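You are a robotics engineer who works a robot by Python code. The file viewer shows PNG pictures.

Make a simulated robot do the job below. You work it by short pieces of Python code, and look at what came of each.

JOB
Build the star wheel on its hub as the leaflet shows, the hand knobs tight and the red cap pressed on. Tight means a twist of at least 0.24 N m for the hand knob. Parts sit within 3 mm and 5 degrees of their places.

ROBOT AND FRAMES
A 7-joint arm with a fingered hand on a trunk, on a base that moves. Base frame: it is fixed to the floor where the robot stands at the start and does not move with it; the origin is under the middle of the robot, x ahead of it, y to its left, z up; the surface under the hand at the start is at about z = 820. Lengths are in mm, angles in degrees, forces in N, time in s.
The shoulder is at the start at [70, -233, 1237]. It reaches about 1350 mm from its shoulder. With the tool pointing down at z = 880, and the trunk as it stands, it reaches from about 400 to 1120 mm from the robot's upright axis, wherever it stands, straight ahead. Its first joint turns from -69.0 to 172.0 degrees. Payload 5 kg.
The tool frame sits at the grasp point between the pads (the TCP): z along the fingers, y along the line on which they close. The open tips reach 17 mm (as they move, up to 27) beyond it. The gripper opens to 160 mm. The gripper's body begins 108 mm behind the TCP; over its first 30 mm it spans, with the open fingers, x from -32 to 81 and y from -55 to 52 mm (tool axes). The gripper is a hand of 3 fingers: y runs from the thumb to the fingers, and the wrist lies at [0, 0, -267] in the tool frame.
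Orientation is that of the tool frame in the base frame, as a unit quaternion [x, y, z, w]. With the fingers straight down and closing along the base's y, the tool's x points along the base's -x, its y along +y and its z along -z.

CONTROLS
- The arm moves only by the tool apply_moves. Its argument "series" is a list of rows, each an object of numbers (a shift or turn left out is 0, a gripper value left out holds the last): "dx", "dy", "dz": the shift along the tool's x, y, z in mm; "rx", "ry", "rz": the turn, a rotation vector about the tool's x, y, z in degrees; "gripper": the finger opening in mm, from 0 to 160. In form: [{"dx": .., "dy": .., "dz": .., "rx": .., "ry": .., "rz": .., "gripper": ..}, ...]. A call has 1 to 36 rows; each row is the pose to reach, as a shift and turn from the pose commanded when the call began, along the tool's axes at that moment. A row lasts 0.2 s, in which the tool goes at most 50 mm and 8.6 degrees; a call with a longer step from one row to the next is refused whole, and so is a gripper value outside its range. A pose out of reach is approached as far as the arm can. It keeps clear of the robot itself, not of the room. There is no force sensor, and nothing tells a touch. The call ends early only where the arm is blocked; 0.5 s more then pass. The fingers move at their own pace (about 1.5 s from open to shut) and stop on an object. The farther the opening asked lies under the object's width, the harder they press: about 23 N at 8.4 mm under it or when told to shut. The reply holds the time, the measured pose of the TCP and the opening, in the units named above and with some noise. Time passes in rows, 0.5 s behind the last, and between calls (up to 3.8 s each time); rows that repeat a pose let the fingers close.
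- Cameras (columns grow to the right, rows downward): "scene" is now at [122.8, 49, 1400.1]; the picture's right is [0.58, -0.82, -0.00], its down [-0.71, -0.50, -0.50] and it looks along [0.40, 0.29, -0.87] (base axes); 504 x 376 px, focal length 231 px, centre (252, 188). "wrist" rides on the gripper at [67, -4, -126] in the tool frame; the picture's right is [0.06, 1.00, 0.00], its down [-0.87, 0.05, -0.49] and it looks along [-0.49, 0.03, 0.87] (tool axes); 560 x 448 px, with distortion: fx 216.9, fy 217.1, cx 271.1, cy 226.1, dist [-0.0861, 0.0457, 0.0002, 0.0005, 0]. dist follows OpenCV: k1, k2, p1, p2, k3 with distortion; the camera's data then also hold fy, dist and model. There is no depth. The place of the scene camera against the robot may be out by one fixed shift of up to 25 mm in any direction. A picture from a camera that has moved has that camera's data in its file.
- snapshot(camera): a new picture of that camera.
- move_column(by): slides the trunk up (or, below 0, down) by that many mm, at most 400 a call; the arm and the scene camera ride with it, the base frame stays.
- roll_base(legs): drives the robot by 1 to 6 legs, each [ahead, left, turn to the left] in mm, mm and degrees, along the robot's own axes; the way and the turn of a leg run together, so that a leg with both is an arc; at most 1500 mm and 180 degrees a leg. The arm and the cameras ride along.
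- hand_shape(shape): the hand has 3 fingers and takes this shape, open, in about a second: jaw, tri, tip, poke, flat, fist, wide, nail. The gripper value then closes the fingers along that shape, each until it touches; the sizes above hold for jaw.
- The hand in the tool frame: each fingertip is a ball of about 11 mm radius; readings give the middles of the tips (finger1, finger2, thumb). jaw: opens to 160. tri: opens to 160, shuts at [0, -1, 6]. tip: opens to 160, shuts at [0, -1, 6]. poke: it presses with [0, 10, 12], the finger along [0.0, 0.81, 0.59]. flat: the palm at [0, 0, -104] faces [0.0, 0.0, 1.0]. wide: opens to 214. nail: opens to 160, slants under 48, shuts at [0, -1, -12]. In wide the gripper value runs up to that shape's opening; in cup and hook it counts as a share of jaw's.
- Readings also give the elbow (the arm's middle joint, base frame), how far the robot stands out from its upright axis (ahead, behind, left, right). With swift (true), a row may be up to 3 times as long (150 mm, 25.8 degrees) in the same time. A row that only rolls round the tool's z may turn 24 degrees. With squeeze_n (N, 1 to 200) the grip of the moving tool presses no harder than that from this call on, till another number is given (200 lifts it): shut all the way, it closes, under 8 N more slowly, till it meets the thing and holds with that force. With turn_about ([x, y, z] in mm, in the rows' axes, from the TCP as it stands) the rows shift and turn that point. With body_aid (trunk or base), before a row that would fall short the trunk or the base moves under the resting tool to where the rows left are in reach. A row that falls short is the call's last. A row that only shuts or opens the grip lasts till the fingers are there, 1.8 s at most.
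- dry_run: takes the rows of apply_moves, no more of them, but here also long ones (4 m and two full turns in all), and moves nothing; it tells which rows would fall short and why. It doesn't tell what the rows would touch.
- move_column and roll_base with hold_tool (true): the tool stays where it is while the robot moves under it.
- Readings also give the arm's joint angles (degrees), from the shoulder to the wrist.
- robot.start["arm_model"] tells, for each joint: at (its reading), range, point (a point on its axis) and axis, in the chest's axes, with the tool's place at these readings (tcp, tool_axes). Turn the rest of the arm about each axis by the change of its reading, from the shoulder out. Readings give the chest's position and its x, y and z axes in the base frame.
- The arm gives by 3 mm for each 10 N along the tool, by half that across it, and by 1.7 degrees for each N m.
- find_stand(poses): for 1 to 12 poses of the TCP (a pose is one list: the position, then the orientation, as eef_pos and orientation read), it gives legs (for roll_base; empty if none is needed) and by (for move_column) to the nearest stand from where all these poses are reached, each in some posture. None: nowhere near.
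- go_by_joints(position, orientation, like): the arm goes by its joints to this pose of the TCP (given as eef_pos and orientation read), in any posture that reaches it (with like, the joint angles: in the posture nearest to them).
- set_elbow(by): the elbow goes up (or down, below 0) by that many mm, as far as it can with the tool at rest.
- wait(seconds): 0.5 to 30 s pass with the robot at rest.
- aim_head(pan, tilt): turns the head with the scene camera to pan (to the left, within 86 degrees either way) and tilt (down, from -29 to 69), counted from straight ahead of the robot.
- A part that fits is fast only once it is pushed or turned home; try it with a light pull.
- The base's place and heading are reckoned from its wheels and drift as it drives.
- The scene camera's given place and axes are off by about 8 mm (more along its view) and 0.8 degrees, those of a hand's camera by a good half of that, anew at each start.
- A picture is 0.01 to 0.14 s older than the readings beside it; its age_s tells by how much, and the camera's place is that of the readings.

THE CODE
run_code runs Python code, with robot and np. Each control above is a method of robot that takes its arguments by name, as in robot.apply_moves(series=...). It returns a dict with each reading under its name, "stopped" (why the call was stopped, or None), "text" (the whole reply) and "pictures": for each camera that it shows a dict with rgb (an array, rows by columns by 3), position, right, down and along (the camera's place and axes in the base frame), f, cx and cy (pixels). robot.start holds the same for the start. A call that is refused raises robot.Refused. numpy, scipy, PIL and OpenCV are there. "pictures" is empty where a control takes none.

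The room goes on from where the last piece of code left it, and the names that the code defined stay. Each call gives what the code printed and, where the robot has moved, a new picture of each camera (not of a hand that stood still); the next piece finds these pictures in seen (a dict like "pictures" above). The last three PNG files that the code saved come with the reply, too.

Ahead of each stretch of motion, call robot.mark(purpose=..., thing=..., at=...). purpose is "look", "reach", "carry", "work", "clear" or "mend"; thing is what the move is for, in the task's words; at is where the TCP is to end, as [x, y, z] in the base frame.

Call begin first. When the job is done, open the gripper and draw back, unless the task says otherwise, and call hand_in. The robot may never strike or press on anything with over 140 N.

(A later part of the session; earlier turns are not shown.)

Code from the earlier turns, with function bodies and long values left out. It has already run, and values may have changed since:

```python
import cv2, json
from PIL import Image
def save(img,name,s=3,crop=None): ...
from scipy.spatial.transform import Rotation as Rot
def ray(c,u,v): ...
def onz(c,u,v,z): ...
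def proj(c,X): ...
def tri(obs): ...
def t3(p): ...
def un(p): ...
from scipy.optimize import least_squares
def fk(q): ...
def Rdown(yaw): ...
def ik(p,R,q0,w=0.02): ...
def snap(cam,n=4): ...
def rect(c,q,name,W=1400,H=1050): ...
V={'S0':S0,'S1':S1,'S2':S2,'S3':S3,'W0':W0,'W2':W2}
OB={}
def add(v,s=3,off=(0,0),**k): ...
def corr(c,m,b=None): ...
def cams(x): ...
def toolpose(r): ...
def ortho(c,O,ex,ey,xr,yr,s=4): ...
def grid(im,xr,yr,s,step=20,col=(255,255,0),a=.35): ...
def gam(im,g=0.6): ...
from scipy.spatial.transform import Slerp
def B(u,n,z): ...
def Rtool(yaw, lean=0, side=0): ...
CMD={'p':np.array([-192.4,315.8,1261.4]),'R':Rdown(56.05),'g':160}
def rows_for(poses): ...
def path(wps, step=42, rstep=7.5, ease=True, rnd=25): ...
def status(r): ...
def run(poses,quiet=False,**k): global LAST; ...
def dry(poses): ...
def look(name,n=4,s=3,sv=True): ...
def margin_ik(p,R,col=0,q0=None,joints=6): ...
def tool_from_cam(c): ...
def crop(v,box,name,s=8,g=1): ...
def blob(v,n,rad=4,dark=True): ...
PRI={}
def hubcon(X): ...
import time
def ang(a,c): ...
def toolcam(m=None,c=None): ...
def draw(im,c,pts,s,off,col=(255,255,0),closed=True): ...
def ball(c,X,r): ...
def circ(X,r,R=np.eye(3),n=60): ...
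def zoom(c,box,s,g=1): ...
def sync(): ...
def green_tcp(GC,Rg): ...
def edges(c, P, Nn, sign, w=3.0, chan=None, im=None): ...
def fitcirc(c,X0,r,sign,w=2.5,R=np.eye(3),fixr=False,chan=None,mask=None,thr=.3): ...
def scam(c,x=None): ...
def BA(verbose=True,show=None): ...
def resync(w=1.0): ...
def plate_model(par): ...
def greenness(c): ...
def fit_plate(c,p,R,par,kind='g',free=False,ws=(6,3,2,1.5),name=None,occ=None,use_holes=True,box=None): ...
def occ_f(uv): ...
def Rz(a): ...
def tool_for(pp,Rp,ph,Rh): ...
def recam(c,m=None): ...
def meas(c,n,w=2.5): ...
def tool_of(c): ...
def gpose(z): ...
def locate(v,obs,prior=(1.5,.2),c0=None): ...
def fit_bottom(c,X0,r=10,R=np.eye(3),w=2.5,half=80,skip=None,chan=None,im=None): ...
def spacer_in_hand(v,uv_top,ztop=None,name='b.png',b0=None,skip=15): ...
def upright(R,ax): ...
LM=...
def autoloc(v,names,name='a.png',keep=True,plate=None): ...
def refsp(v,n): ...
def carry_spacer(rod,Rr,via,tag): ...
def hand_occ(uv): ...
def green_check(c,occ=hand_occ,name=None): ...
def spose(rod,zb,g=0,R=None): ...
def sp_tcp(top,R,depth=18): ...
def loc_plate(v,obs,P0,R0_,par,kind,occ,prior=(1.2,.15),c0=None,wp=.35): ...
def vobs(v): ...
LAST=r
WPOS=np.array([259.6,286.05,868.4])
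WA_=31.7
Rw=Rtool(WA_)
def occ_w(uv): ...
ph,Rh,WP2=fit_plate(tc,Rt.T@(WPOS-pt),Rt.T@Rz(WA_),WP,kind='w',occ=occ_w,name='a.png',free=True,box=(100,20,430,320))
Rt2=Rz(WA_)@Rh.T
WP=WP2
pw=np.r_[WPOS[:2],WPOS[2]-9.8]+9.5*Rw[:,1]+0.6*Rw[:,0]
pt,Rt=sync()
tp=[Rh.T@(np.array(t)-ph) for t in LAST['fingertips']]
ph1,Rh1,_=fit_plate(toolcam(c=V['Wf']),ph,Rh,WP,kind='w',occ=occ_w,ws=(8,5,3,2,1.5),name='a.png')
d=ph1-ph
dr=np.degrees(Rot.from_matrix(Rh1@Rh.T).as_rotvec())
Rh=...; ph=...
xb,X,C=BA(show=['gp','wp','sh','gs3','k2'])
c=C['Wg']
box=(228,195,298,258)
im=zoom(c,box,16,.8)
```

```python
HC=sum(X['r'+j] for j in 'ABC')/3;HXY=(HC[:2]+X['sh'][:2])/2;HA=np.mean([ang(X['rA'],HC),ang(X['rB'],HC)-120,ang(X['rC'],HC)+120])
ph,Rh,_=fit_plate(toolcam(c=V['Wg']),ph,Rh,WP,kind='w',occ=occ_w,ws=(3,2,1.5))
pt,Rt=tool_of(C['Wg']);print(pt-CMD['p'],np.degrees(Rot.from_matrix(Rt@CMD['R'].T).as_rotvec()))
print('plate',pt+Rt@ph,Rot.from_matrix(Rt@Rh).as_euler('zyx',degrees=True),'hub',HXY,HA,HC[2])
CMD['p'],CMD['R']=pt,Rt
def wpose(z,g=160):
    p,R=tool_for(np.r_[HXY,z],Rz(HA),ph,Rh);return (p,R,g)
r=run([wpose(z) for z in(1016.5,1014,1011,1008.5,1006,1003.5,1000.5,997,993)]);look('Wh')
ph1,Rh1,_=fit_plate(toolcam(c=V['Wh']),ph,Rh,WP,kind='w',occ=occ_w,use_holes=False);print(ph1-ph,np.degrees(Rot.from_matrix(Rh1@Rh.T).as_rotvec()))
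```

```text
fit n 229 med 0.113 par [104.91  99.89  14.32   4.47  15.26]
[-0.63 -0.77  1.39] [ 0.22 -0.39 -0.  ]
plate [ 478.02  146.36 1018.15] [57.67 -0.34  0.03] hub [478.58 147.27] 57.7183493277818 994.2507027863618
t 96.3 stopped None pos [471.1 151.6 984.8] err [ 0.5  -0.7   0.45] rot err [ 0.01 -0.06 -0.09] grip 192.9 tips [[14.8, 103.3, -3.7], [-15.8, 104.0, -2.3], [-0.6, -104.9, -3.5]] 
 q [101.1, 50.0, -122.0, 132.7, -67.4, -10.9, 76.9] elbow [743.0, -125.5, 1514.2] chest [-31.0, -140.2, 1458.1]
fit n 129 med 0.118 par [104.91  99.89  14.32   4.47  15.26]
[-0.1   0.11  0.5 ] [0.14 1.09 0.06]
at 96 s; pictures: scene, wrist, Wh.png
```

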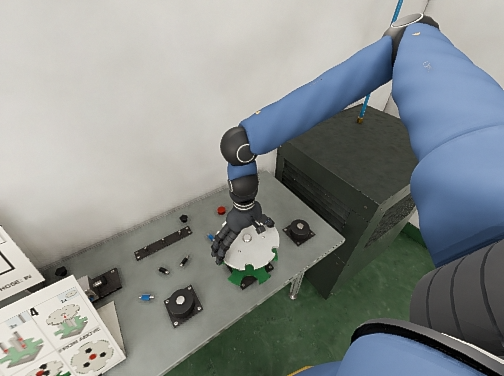

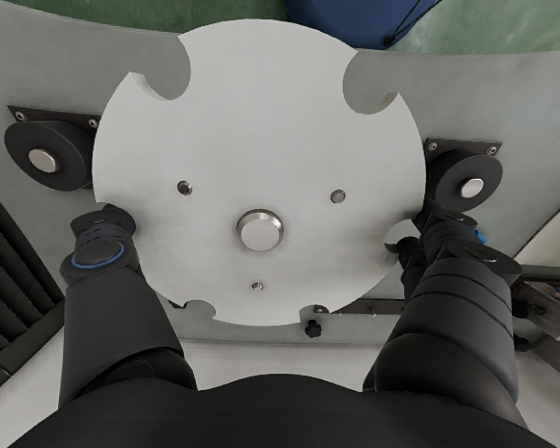

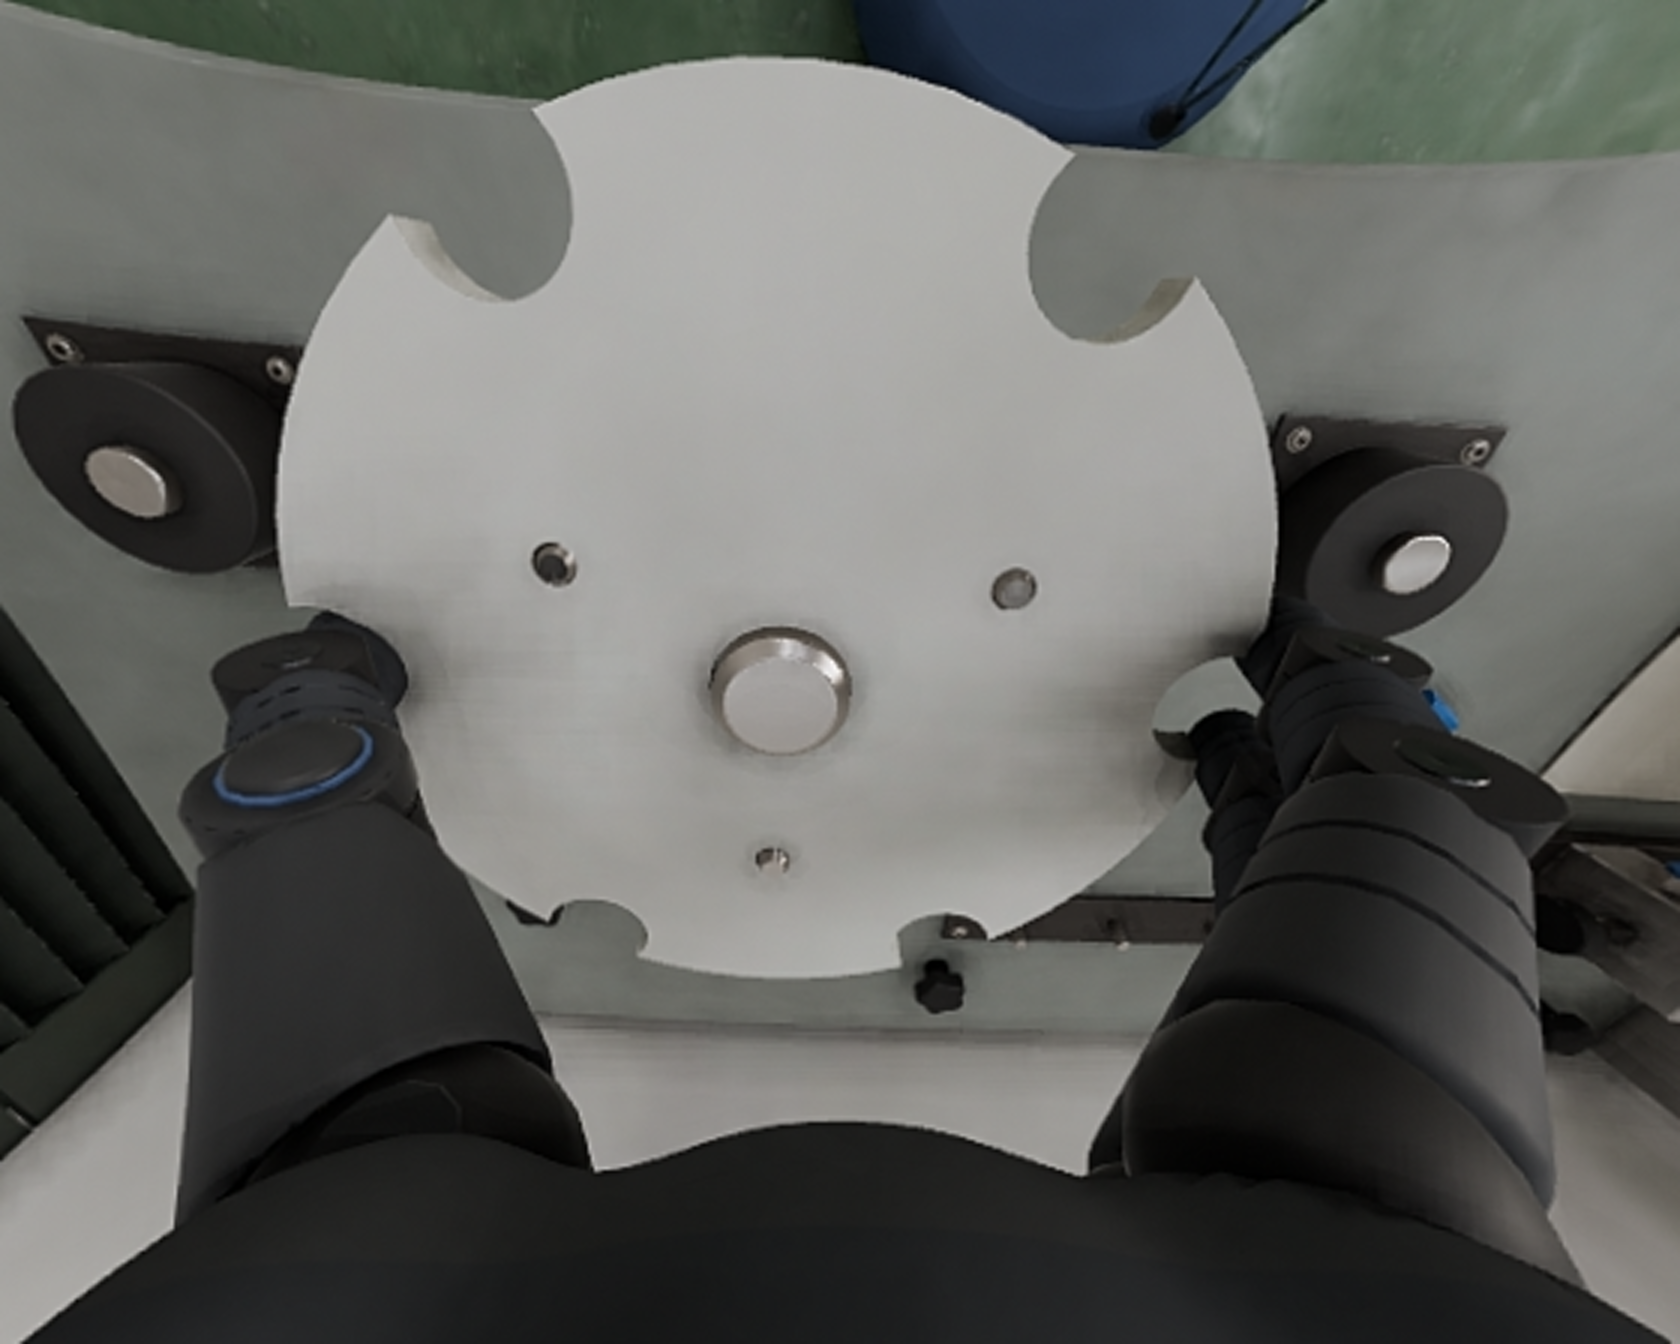

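```python
r=run([wpose(z) for z in(988,984,981.5,980.5)]+[wpose(980.5,210)]);look('Wi')
add('Wi',gp=(100,485));del OB[('Wi','gp')]
LM['gp']=(12.3,-1);LM['wp']=(12.2,-1)
c=autoloc('Wi',['gp','wp','gs2','gs3','rA','rB','rC'])
pw_,Rw_,_=fit_plate(c,np.r_[HXY,981],Rz(HA),WP,kind='w',occ=occ_w,use_holes=False);print(pw_,Rot.from_matrix(Rw_).as_euler('zyx',degrees=True))
print([green_check(C[v],occ=lambda uv:uv[:,1]>172)[0] for v in('WN','WP')],X['sp1'][2])
```

```text
t 98.5 stopped None pos [471.  152.5 971.8] err [ 0.4   0.2  -0.05] rot err [ 0.16  0.15 -0.19] grip 210.1 tips [[14.9, 116.0, -9.7], [-14.0, 116.7, -9.8], [0.0, -117.1, -12.8]] 
 q [99.6, 50.0, -122.2, 131.9, -66.6, -12.0, 76.0] elbow [746.3, -126.4, 1505.0] chest [-31.3, -140.5, 1458.1]
 locate Wi [ 0.11  0.06  0.05 -0.03  0.06  0.14] res {'wp': 0.08, 'rA': 0.05}
 locate Wi [ 0.12  0.06  0.04 -0.03  0.05  0.14] res {'wp': 0.08, 'rA': 0.04, 'rC': 0.0}
fit n 131 med 0.116 par [104.91  99.89  14.32   4.47  15.26]
[478.58 146.83 983.29] [57.55  0.05  0.21]
fit n 154 med 0.072 par [107.99  99.93  31.34   4.56  15.43]
green [479.29 147.36 880.96] [57.51 -0.02  0.07]
fit n 80 med 0.099 par [107.99  99.93  31.34   4.56  15.43]
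green [479.34 147.53 881.12] [57.54  0.01  0.15]
[array([479.29, 147.36, 880.96]), array([479.34, 147.53, 881.12])] 913.0536642782936
at 99 s; pictures: scene, wrist, Wi.png, a.png
```

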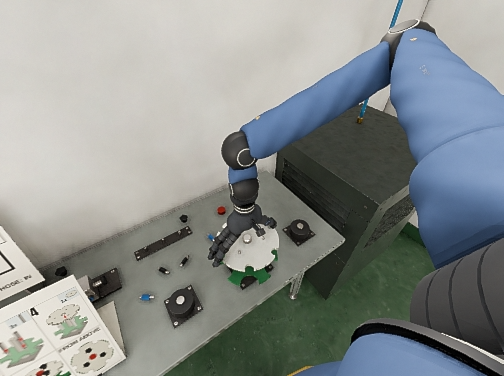

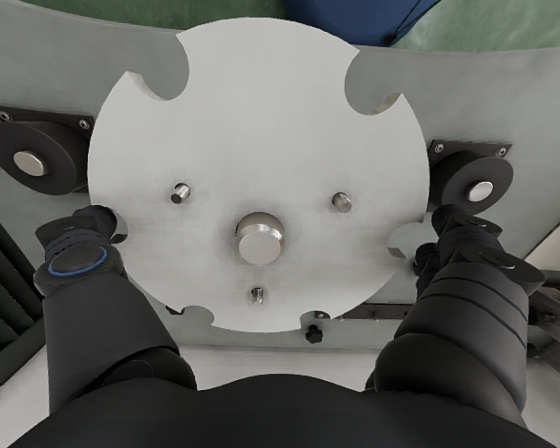

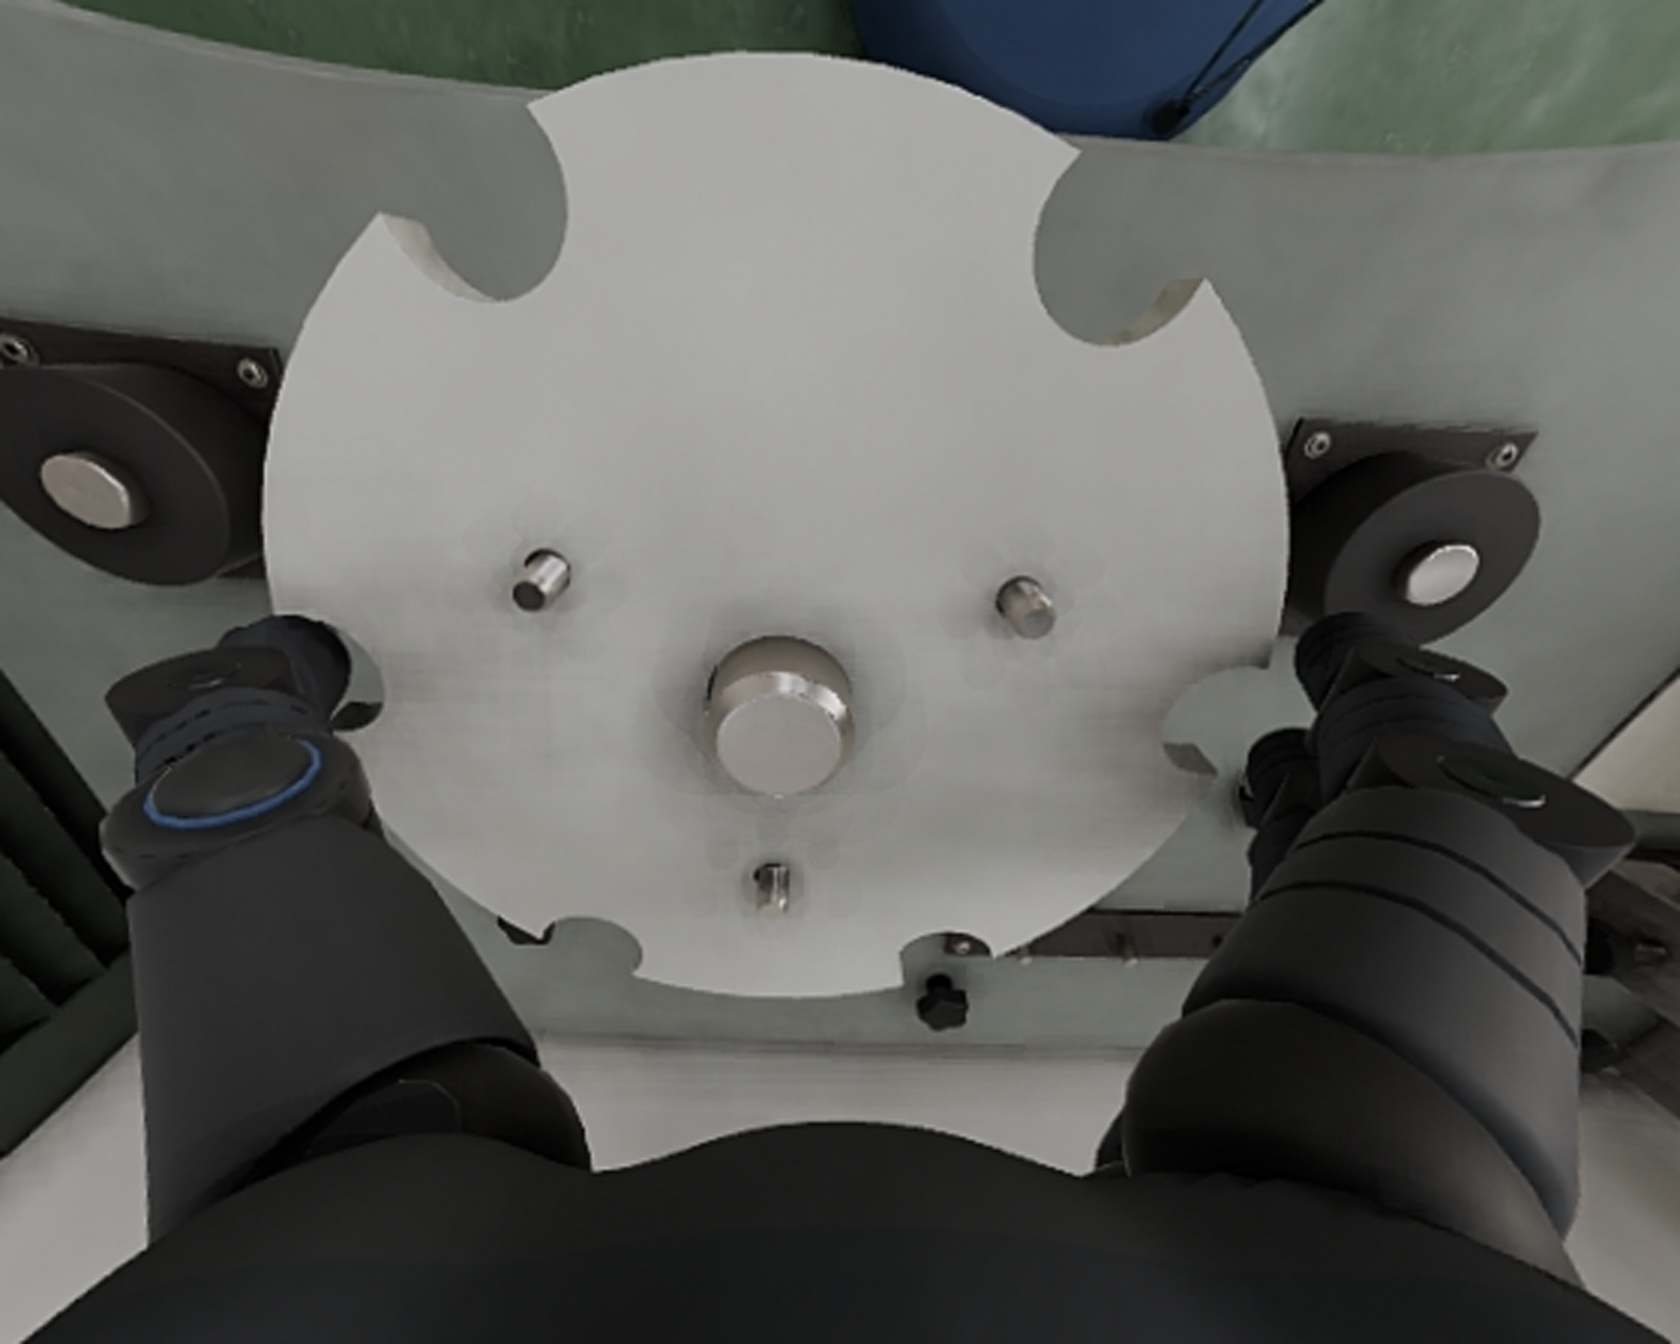

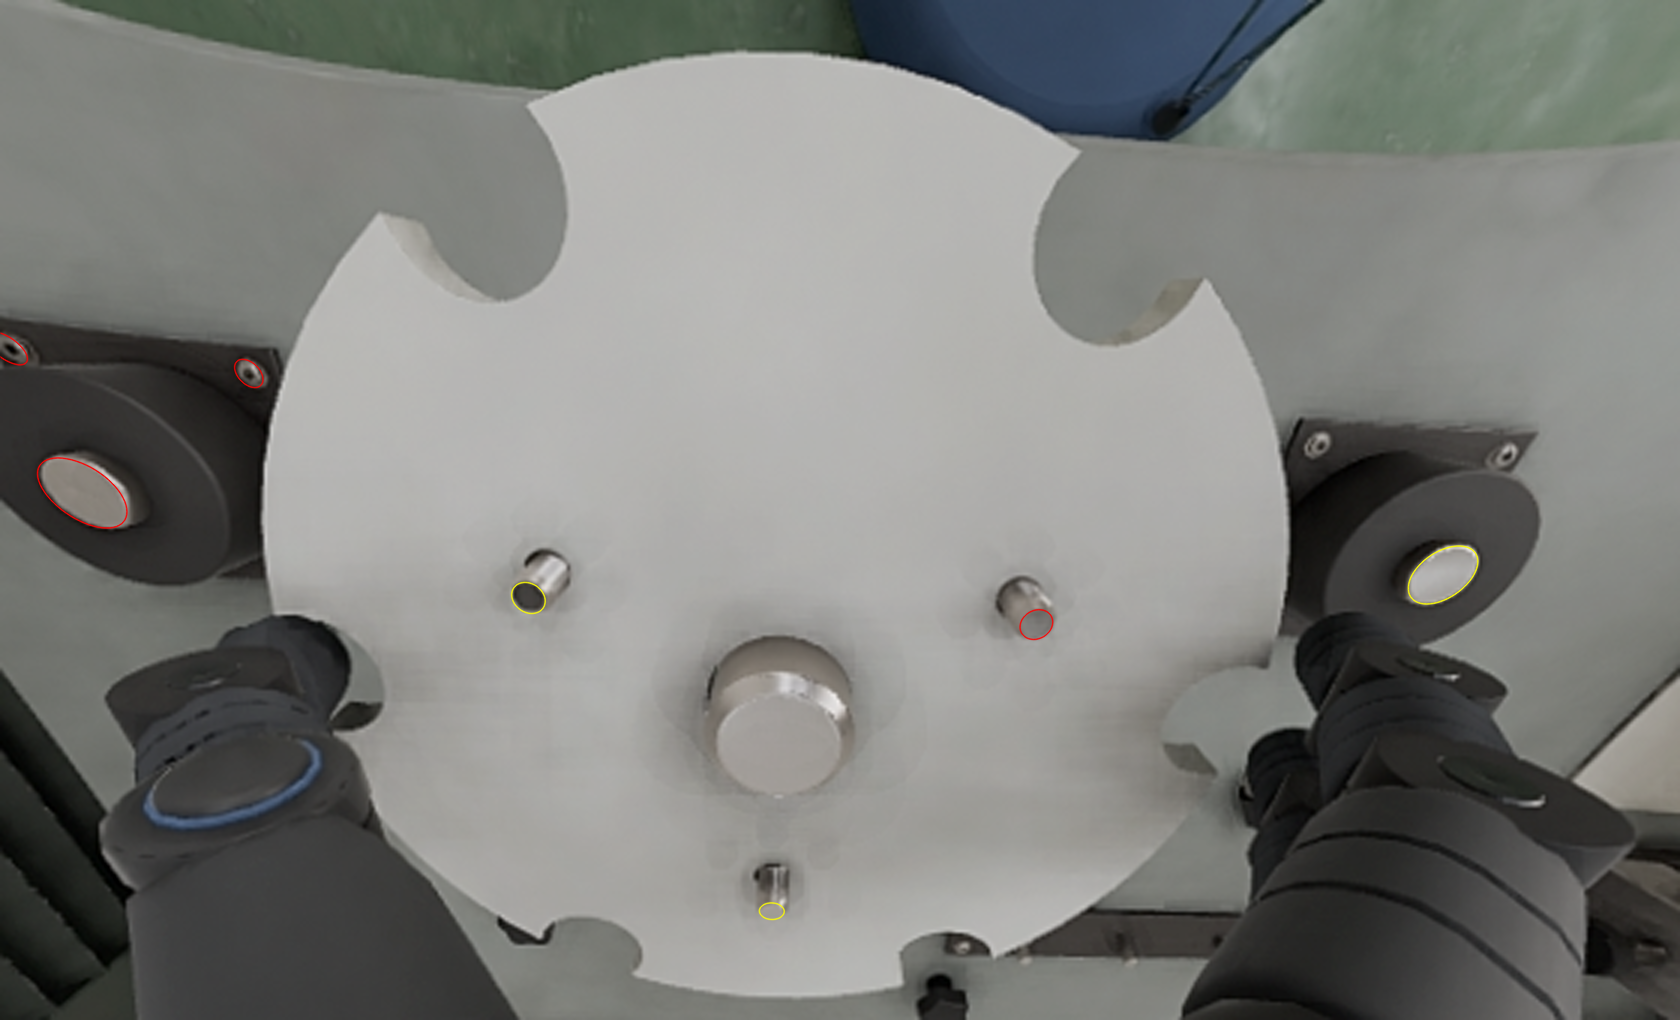

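```python
def kzoom(v,n,h=26,s=10,g=.45):
    c=C[v] if v in C else recam(V[v]);uv=proj(c,X[n]-[0,0,8])[0];x0=int(np.clip(uv[0]-h,0,560-2*h));y0=int(uv[1]-h);box=(x0,y0,x0+2*h,y0+2*h)
    return c,box,zoom(c,box,s,g)
L=[('WQ','k2'),('WR','k2'),('WW','k2'),('WX','k2'),('WX','k3'),('Wb','k1')]
ims=[kzoom(v,n)[2] for v,n in L]
Image.fromarray(np.vstack([np.hstack(ims[:3]),np.hstack(ims[3:])])).save('a.png')
for n in('k1','k2','k3','cap','rs1','cs','lb','lf','apR'): print(n,X[n],un(X[n]))
```

```text
k1 [745.64 286.55 841.74] [491.44 629.58 841.74]
k2 [557.31 490.67 841.69] [224.92 707.52 841.69]
k3 [175.84 754.15 841.71] [-237.69  736.87  841.71]
cap [669.11 365.2  835.18] [385.35 657.57 835.18]
rs1 [349.34 568.6  824.16] [  6.56 667.2  824.16]
cs [252.14 590.13 830.5 ] [-87.83 635.59 830.5 ]
lb [176.29 512.86 819.9 ] [-113.04  530.31  819.9 ]
lf [ 73.69 351.43 821.68] [-117.83  339.12  821.68]
apR [ 192.34  814.74 1191.39] [-254.75  797.29 1191.39]
at 99 s; pictures: a.png
```

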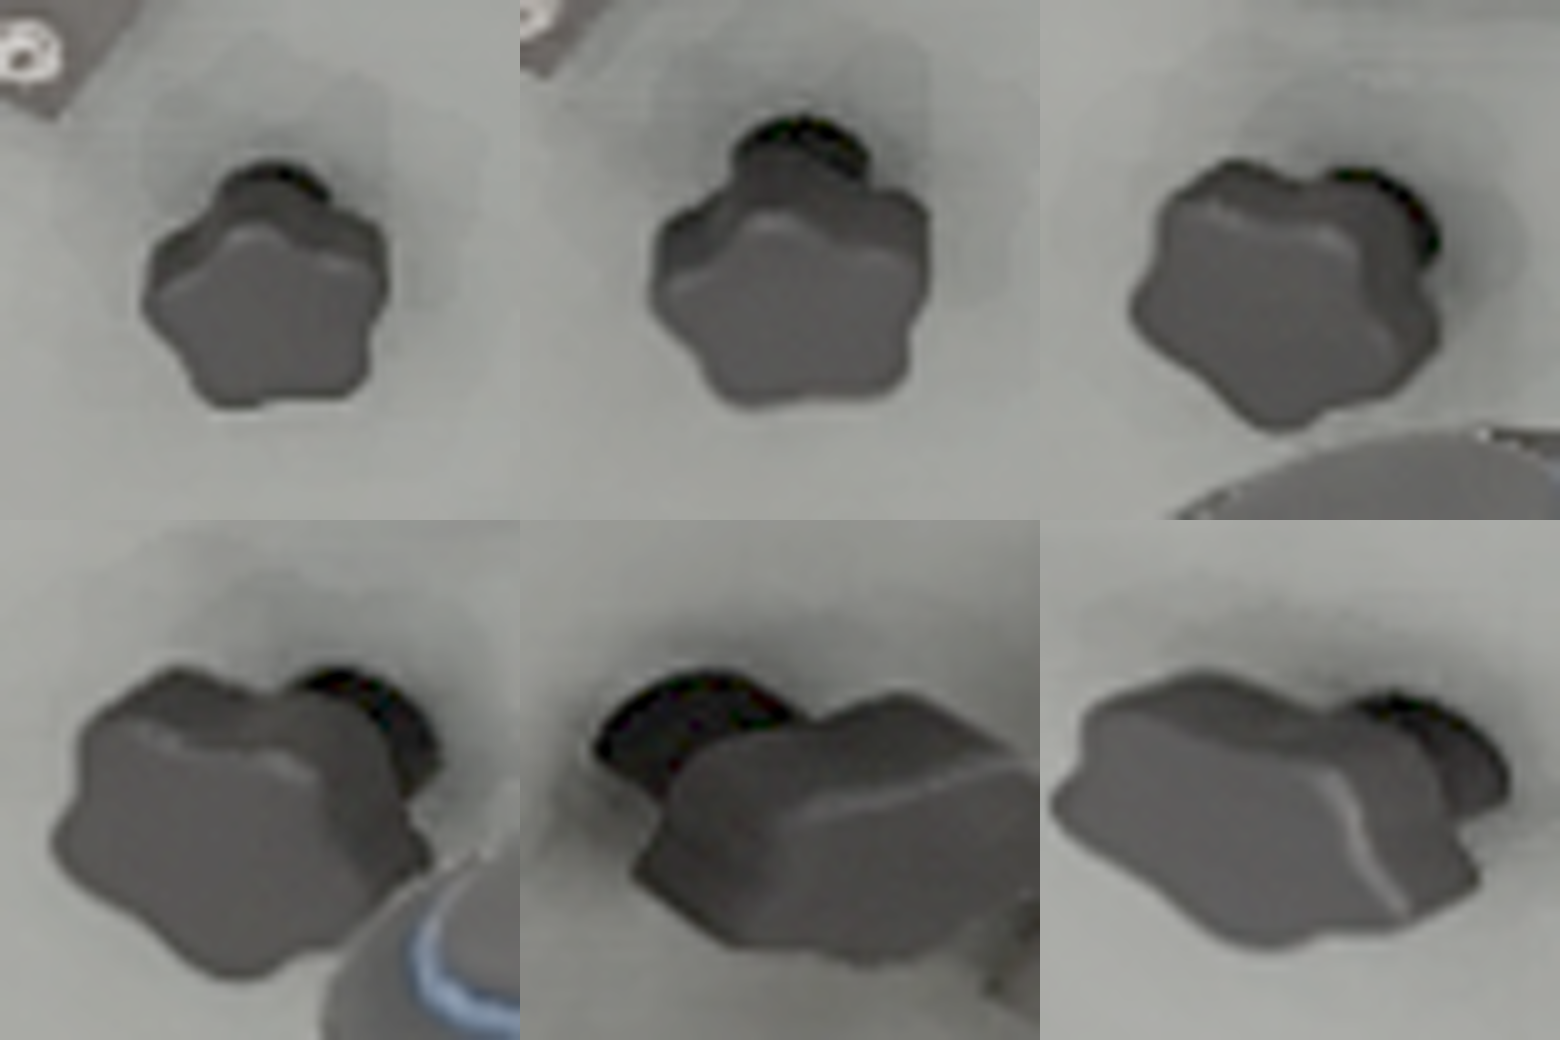

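```python
KP=np.array([15.5,1.5,11.,9.,25.]) # r0,a,head h,foot r,total h
def knob_polys(p,R,K):
    # p: top centre; R: z up, lobe on +x
    t=np.linspace(0,2*np.pi,60,endpoint=False);rr=K[0]+K[1]*np.cos(5*t);o=np.c_[rr*np.cos(t),rr*np.sin(t),0*t];f=np.c_[K[3]*np.cos(t),K[3]*np.sin(t),0*t]
    return [p+(a+[0,0,-z])@R.T for a,z in((o,0),(o,K[2]),(f,K[2]),(f,K[4]))]
def knob_sil(c,p,R,K,box,s=8):
    im=np.zeros(((box[3]-box[1])*s,(box[2]-box[0])*s),np.uint8)
    U_=[np.round(((proj(c,a)-box[:2]+.5)*s-.5)*256).astype(np.int32) for a in knob_polys(p,R,K)]
    for a in U_: cv2.fillPoly(im,[a],255,cv2.LINE_8,8)
    for a,b in((U_[0],U_[1]),(U_[2],U_[3])):
        for i in range(60): cv2.fillConvexPoly(im,np.array([a[i],a[i-1],b[i-1],b[i]]),255,cv2.LINE_8,8)
    return cv2.GaussianBlur(cv2.resize(im.astype(np.float32)/255,None,fx=1/s,fy=1/s,interpolation=cv2.INTER_AREA),(0,0),.5)
def darkmask(c,box):
    a=c['rgb'][box[1]:box[3],box[0]:box[2]].astype(np.float32).mean(2)
    thr=(np.percentile(a,8)+np.percentile(a,70))/2;m=(a<thr).astype(np.uint8)
    k=np.ones((3,3),np.uint8);ins=cv2.erode(m,k).astype(np.float32);out=1-cv2.dilate(m,k).astype(np.float32)
    g=lambda x:cv2.GaussianBlur(x,(0,0),1.5)
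    fg=g(a*ins)/(g(ins)+1e-9);bg=g(a*out)/(g(out)+1e-9)
    al=np.clip((bg-a)/np.maximum(bg-fg,5),0,1);al[ins>0]=1;al[out>0]=0
    return al
def fit_knobs(items,P,K,freeK=True,name='a.png'):
    names=sorted({n for v,n in items});D=[]
    for v,n in items:
        c=C[v] if v in C else recam(V[v]);pts=np.vstack([proj(c,a) for a in knob_polys(P[n][:3],Rz(P[n][3]),K)])
        box=(max(0,int(pts[:,0].min())-6),int(pts[:,1].min())-6,min(560,int(pts[:,0].max())+7),int(pts[:,1].max())+7);D.append((c,n,box,darkmask(c,box)))
    for n in names:
        best=min(np.arange(0,72,6),key=lambda a:sum(np.abs(knob_sil(c,P[n][:3],Rz(a),K,box,4)-al).sum() for c,m,box,al in D if m==n));P[n][3]=best
    x0=np.r_[K,np.mean([P[n][2] for n in names]),np.concatenate([P[n][[0,1,3]] for n in names])]
    def un_(x): return (x[:5] if freeK else K),{n:np.r_[x[6+3*i:8+3*i],x[5],x[8+3*i]] for i,n in enumerate(names)}
    def f(x):
        K_,P_=un_(x);return np.concatenate([(knob_sil(c,P_[n][:3],Rz(P_[n][3]),K_,box)-al).ravel() for c,n,box,al in D]+[(x[:5]-K)*.01])
    st=np.r_[np.ones(6)*.2,np.tile([.2,.2,1.],len(names))]
    jac=lambda x:np.stack([(f(x+st*e)-f(x-st*e))/(2*st@e) for e in np.eye(len(x))],1)
    s=least_squares(f,x0,jac,loss='cauchy',f_scale=.3,max_nfev=12);K_,P_=un_(s.x)
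    ims=[]
    for c,n,box,al in D:
        im=zoom(c,box,8,.45)
        for a in knob_polys(P_[n][:3],Rz(P_[n][3]),K_): draw(im,c,a,8,box[:2])
        o=np.zeros((400,500,3),np.uint8);o[:im.shape[0],:im.shape[1]]=im[:400,:500];ims.append(o)
    while len(ims)%3: ims.append(ims[0]*0)
    Image.fromarray(np.vstack([np.hstack(ims[i:i+3]) for i in range(0,len(ims),3)])).save(name)
    return K_,P_
KN={n:np.r_[X[n][:2],843,0] for n in('k1','k2','k3')}
items=[('WQ','k2'),('WS1','k2'),('WW','k2'),('WP','k2'),('WW','k3'),('WX','k3'),('Wb','k1'),('WY1','k1'),('WB','k1')]
t=time.time();KP,KN=fit_knobs(items,KN,KP);print(KP,KN,time.time()-t)
```

```text
[15.82  1.93 11.9  11.01 25.04] {'k1': array([744.24, 286.43, 845.22,  23.39]), 'k2': array([557.36, 491.52, 845.22,  45.62]), 'k3': array([175.84, 757.06, 845.22,  14.17])} 7.875624179840088
at 99 s; pictures: a.png
```

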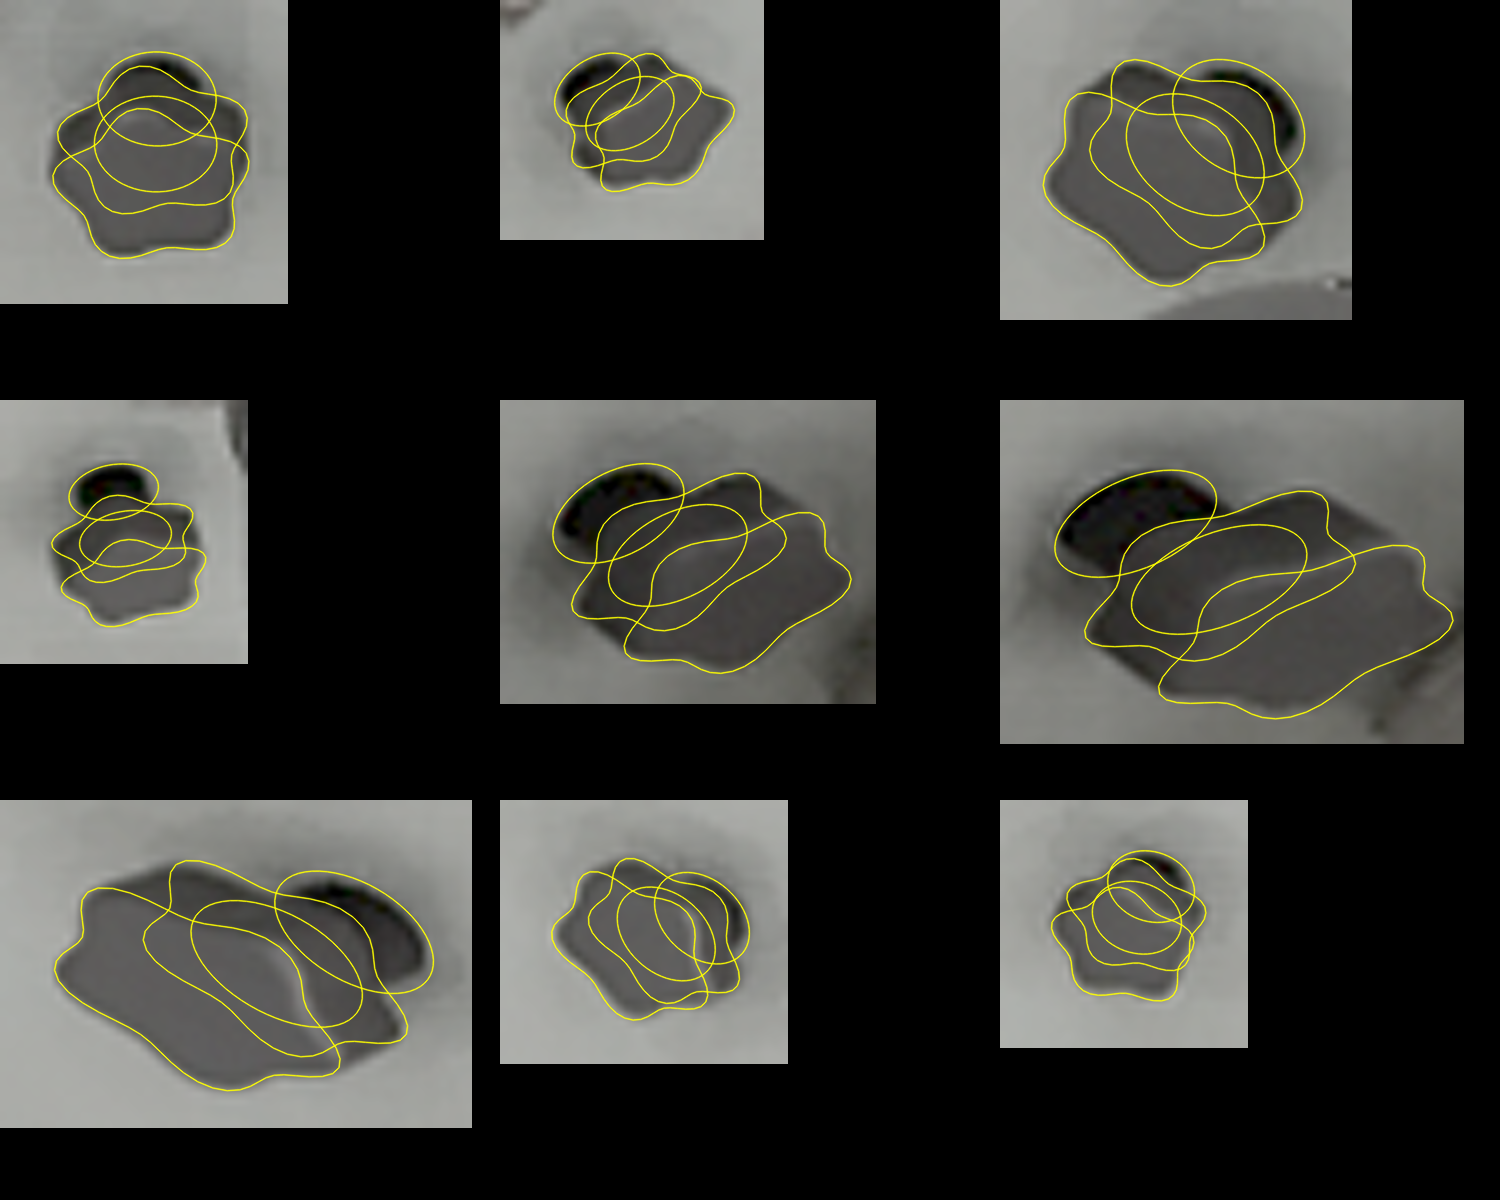

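```python
WTOP=pw_.copy();WROT=Rz(Rot.from_matrix(Rw_).as_euler('zyx',degrees=True)[0])
robot.mark(purpose='clear',thing='white top plate',at=list((CMD['p']+[0,0,50]).round(0)))
def k_tcp(k,R,off=(-0.5,2.2,0.2)): return k[:3]-R@np.array(off)
yk=KN['k1'][3]-90+216;Rk=Rtool(yk);pk=k_tcp(KN['k1'],Rk);print(yk,pk)
robot.mark(purpose='reach',thing='hand knob',at=list(pk.round(0)))
pp_=path([(CMD['p']+[0,0,48],Rtool(59),205,24),(B(400,490,1022),Rtool(92),140),(pk+[-6,-6,105],Rtool(yk-8),55),(pk+[0,0,62],Rk,42,22),(pk+[0,0,40],Rk,42,11)],rstep=8)
print(len(pp_));dry(pp_+[(pk,Rk,40)])
r=run(pp_+[pp_[-1]]);look('Wj')
```

```text
149.38649381852792 [745.8  288.07 845.42]
18
every row is in reach
fingertips at the last pose, as now bent (base frame): [[700.0, 181.0, 856.0], [674.0, 195.0, 856.0], [806.0, 389.0, 859.0]]
t 102.7 stopped None pos [746.9 286.3 886.6] err [ 1.1  -1.77  1.18] rot err [-0.03 -0.11 -0.24] grip 42.8 tips [[15.8, 32.1, 6.3], [-15.0, 31.4, 6.6], [-0.1, -33.9, 4.7]] 
 q [96.0, 45.6, -126.0, 89.5, -58.3, 4.0, -49.3] elbow [739.4, -79.2, 1471.3] chest [-29.8, -138.6, 1450.4]
at 103 s; pictures: scene, wrist, Wj.png
```

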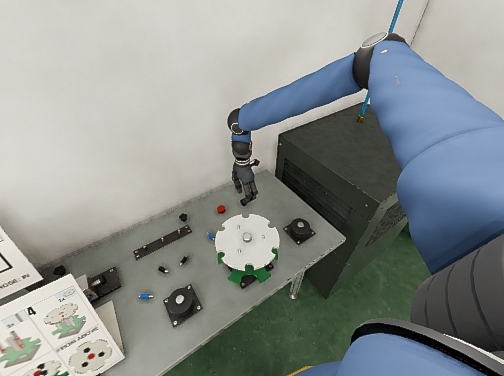

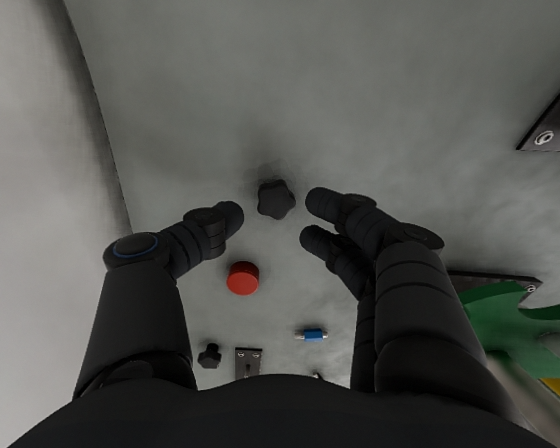

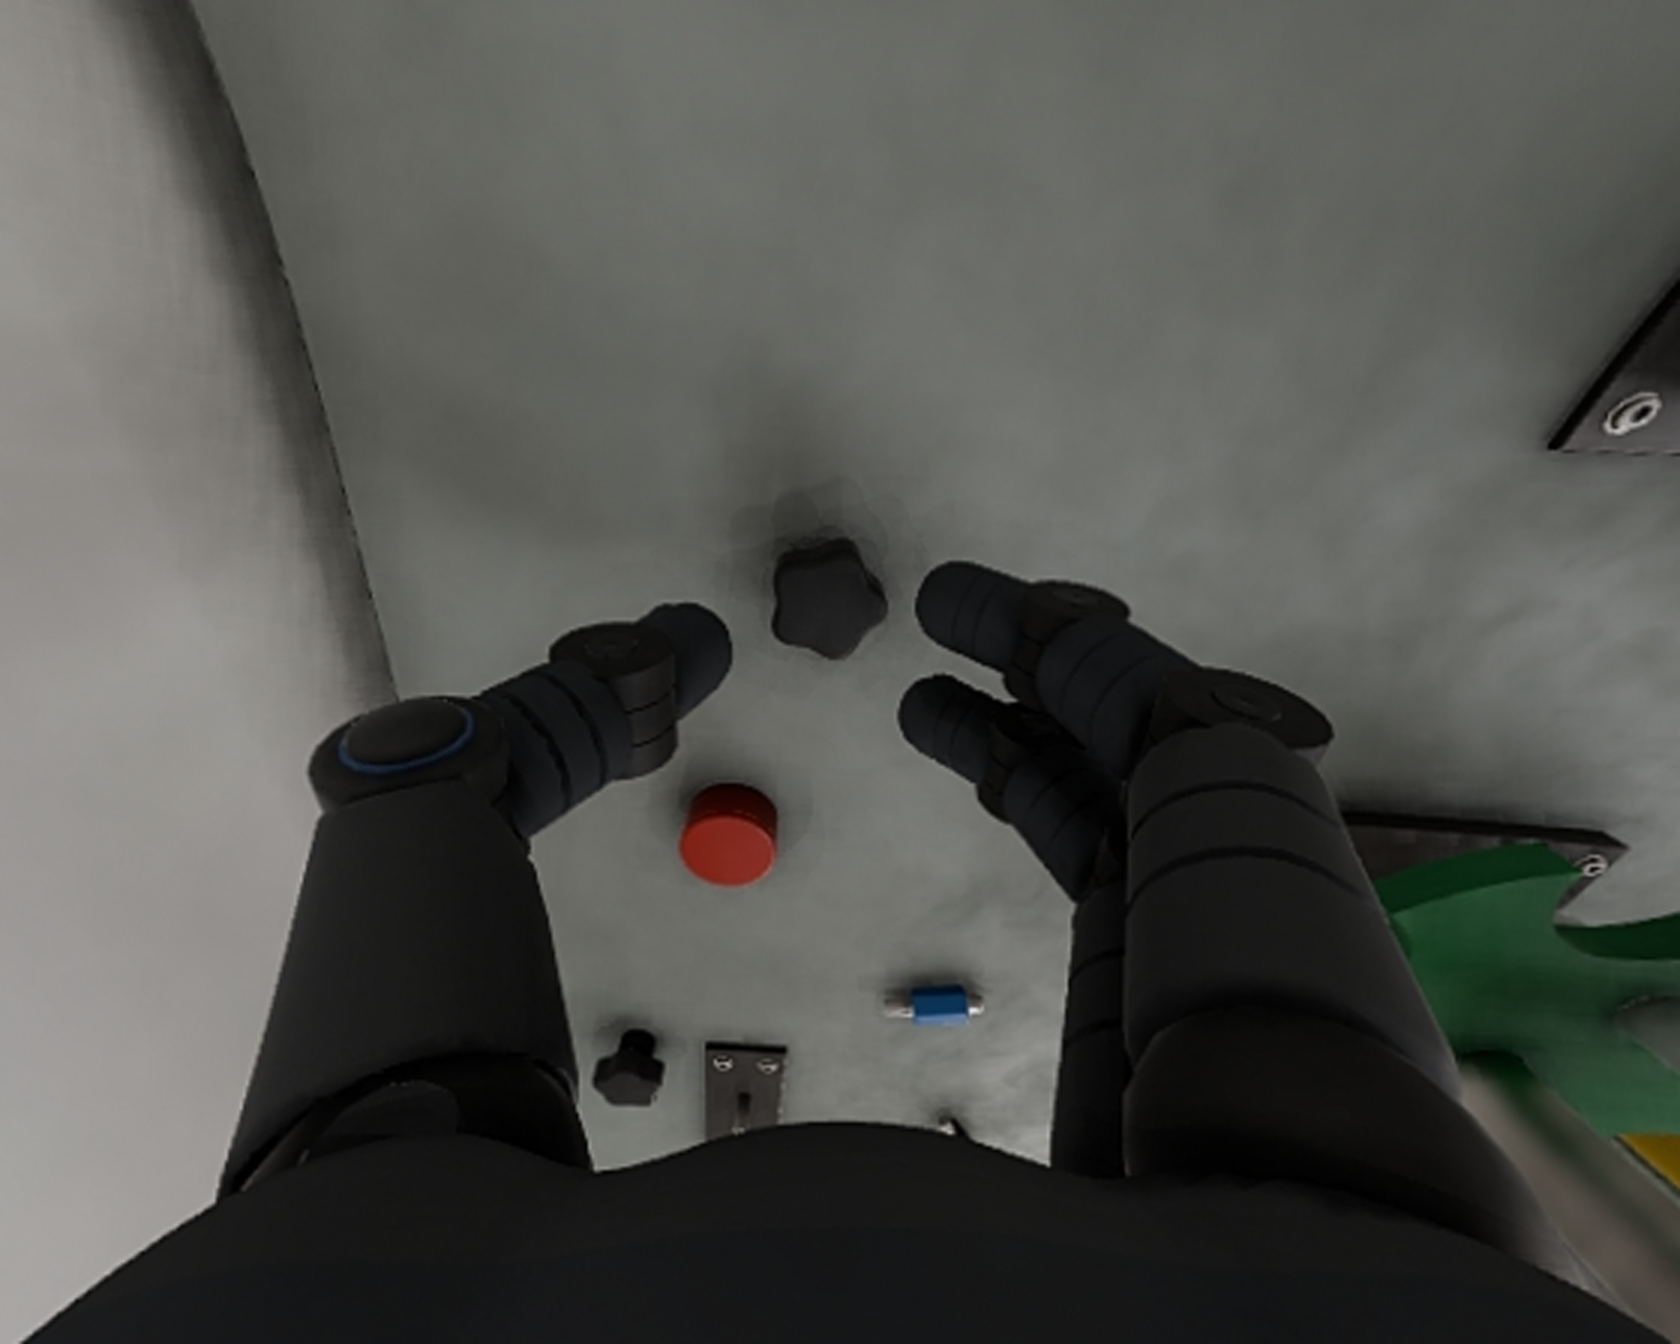

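```python
add('Wj',gs1=(1633,413),rs3=(723,1063),rs4=(768,1066),bs3=(1594,866),cap=(728,850),k1=(829,605),k2=(628,1083));PRI['Wj']=[1,1,1,.15,.15,.15]
KP[3]=10.0;KP[4]=24.7
def knob_pts(K):
    t=np.linspace(0,2*np.pi,90,endpoint=False);rr=K[0]+K[1]*np.cos(5*t);dr=-5*K[1]*np.sin(5*t)
    o=np.c_[rr*np.cos(t),rr*np.sin(t),0*t];n=np.c_[rr*np.cos(t)+dr*np.sin(t),rr*np.sin(t)-dr*np.cos(t),0*t];n/=np.linalg.norm(n,axis=1)[:,None]
    t=t[::2];f=np.c_[np.cos(t),np.sin(t),0*t]
    return np.vstack([o+[0,0,-.4],o+[0,0,-K[2]],K[3]*f+[0,0,-K[4]]]),np.vstack([n,n,f]),np.r_[np.zeros(90),np.ones(90),np.ones(45)*2]
def fit_knob(c,p,R,name='b.png',sz=1.,st=1.5,K=None,ws=(4,2.5,1.5,1.5),sang=20,ret=False):
    K=KP if K is None else K;P,Nn,T=knob_pts(K);lum=c['rgb'].astype(np.float32).mean(2);p0,R0_=p.copy(),R.copy();x=np.zeros(6)
    pose=lambda x:(p0+x[:3],R0_@Rot.from_rotvec(np.radians([x[3],x[4],0])).as_matrix()@Rz(x[5]))
    for w in ws:
        p,R=pose(x);Pw=p+P@R.T;Nw=Nn@R.T;edges.axis=R[:,2];face=((c['position']-Pw)*Nw).sum(1)
        uv=proj(c,Pw);box=(int(uv[:,0].min())-8,int(uv[:,1].min())-8,int(uv[:,0].max())+9,int(uv[:,1].max())+9);sil=knob_sil(c,p,R,K,box,4)
        e,n,g=edges(c,Pw,Nw,1,w,im=lum)
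        smp=lambda im,q:cv2.remap(im,q[:,:1].astype(np.float32),q[:,1:].astype(np.float32),cv2.INTER_LINEAR)[:,0]
        onsil=smp(sil,uv+1.0*n-box[:2])<.22
        inn,out=smp(lum,e-1.6*n),smp(lum,e+1.6*n)
        ok=onsil&np.where(T==0,face<0,face>0)&(g>4)&(out>1.5*inn+4)
        def f(x):
            p,R=pose(x);return np.r_[((proj(c,p+P@R.T)-e)*n).sum(1)[ok]/.35,x[2]/sz,x[3:5]/st,x[5]/sang]
        s=least_squares(f,x,loss='soft_l1',f_scale=1.);x=s.x
    p,R=pose(x);k=ok.sum()
    print(' knob n',k,[int((ok&(T==i)).sum()) for i in range(3)],'med',(np.median(np.abs(s.fun[:k]))*.35).round(2),'delta',x)
    if name:
        box=(box[0]-8,box[1]-8,box[2]+8,box[3]+8);im=zoom(c,box,12,.45)
        for a in knob_polys(p,R,K)[:2]+knob_polys(p,R,K)[3:]: draw(im,c,a,12,box[:2],(0,160,255))
        for q in (e[ok]-box[:2]+.5)*12-.5: cv2.circle(im,tuple(np.round(q).astype(int)),2,(255,255,0),-1)
        Image.fromarray(im).save(name)
    return p,R
c=locate('Wj',vobs('Wj'),(1.2,.15));pt,Rt=tool_of(c);print(pt-CMD['p'],np.degrees(Rot.from_matrix(Rt@CMD['R'].T).as_rotvec()))
kp,kR=fit_knob(c,KN['k1'][:3],Rz(KN['k1'][3]),sz=.5,st=.1);print(kp,Rot.from_matrix(kR).as_euler('zyx',degrees=True),Rt.T@(kp-pt))
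```

```text
locate Wj [ 0.97  0.83 -0.16  0.11 -0.41 -0.02] res {'gs1': 0.15, 'rs3': 0.21, 'rs4': 0.08, 'bs3': 0.29}
[ 0.28 -2.45  0.9 ] [ 0.13 -0.28 -0.29]
 knob n 83 [47, 34, 2] med 0.13 delta [ 0.27 -1.26  0.69 -0.01 -0.01  0.83]
[744.51 285.18 845.91] [24.22 -0.02 -0.01] [-1.23  1.36 40.4 ]
at 103 s; pictures: b.png
```

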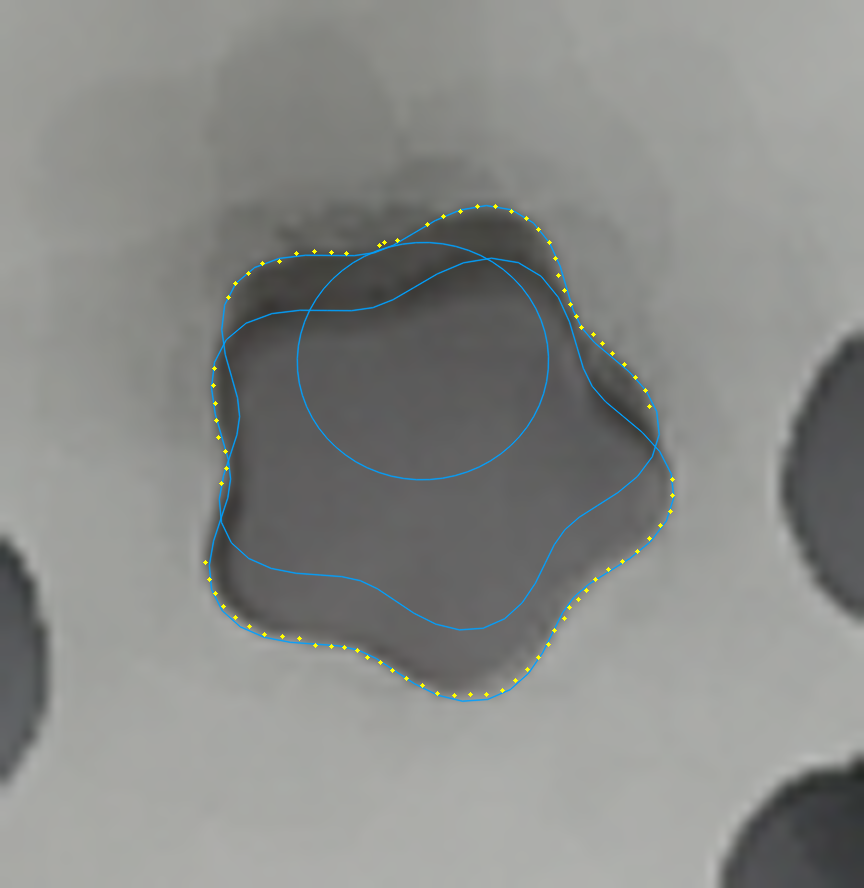

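```python
CMD['p'],CMD['R']=pt,Rt
Rk=Rtool(24.2-90+216);pk=k_tcp(np.r_[kp[:2],845.5],Rk)
r=run([(pk+[0,0,28],Rk,42),(pk+[0,0,13],Rk,41),(pk+[0,0,4],Rk,40),(pk,Rk,40)]);look('Wk',sv=False)
kh,kRh=fit_knob(toolcam(c=V['Wk']),Rk.T@(kp-pk),Rk.T@kR,sz=1,st=.2,name='a.png');print(kh)
if abs(kh[0]+.5)<2 and abs(kh[1]-2.2)<2.2:
    r=run([(pk,Rk,0)]);look('Wl')
    kh2,kRh2=fit_knob(toolcam(c=V['Wl']),kh,kRh);print(kh2,np.degrees(Rot.from_matrix(kRh2@kRh.T).as_rotvec()))
```

```text
t 103.9 stopped None pos [747.3 287.6 844.6] err [ 1.26  0.76 -1.1 ] rot err [-0.13  0.39 -0.11] grip 39.3 tips [[14.4, 30.0, 6.1], [-14.7, 31.4, 7.3], [0.1, -32.4, 4.1]] 
 q [92.5, 44.2, -126.0, 86.3, -56.0, 3.9, -51.4] elbow [734.7, -68.4, 1451.1] chest [-29.9, -138.4, 1450.4]
 knob n 55 [28, 25, 2] med 0.24 delta [ 0.06  0.42 -0.92 -0.04 -0.05  0.48]
[-0.44  2.62 -1.13]
t 105.0 stopped None pos [747.4 287.6 844.6] err [ 1.36  0.76 -1.1 ] rot err [-0.13  0.39 -0.11] grip 24.7 tips [[14.5, 21.2, 6.1], [-14.8, 23.9, 6.4], [-0.2, -23.0, 3.7]] 
 q [92.5, 44.2, -126.0, 86.3, -56.0, 3.9, -51.4] elbow [734.7, -68.4, 1451.1] chest [-29.9, -138.4, 1450.3]
 knob n 32 [20, 11, 1] med 0.17 delta [-0.37 -0.4   0.22  0.17 -2.59 -4.47]
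[-0.8   2.22 -0.91] [2.26 1.28 4.47]
at 105 s; pictures: scene, wrist, a.png, Wl.png, b.png
```

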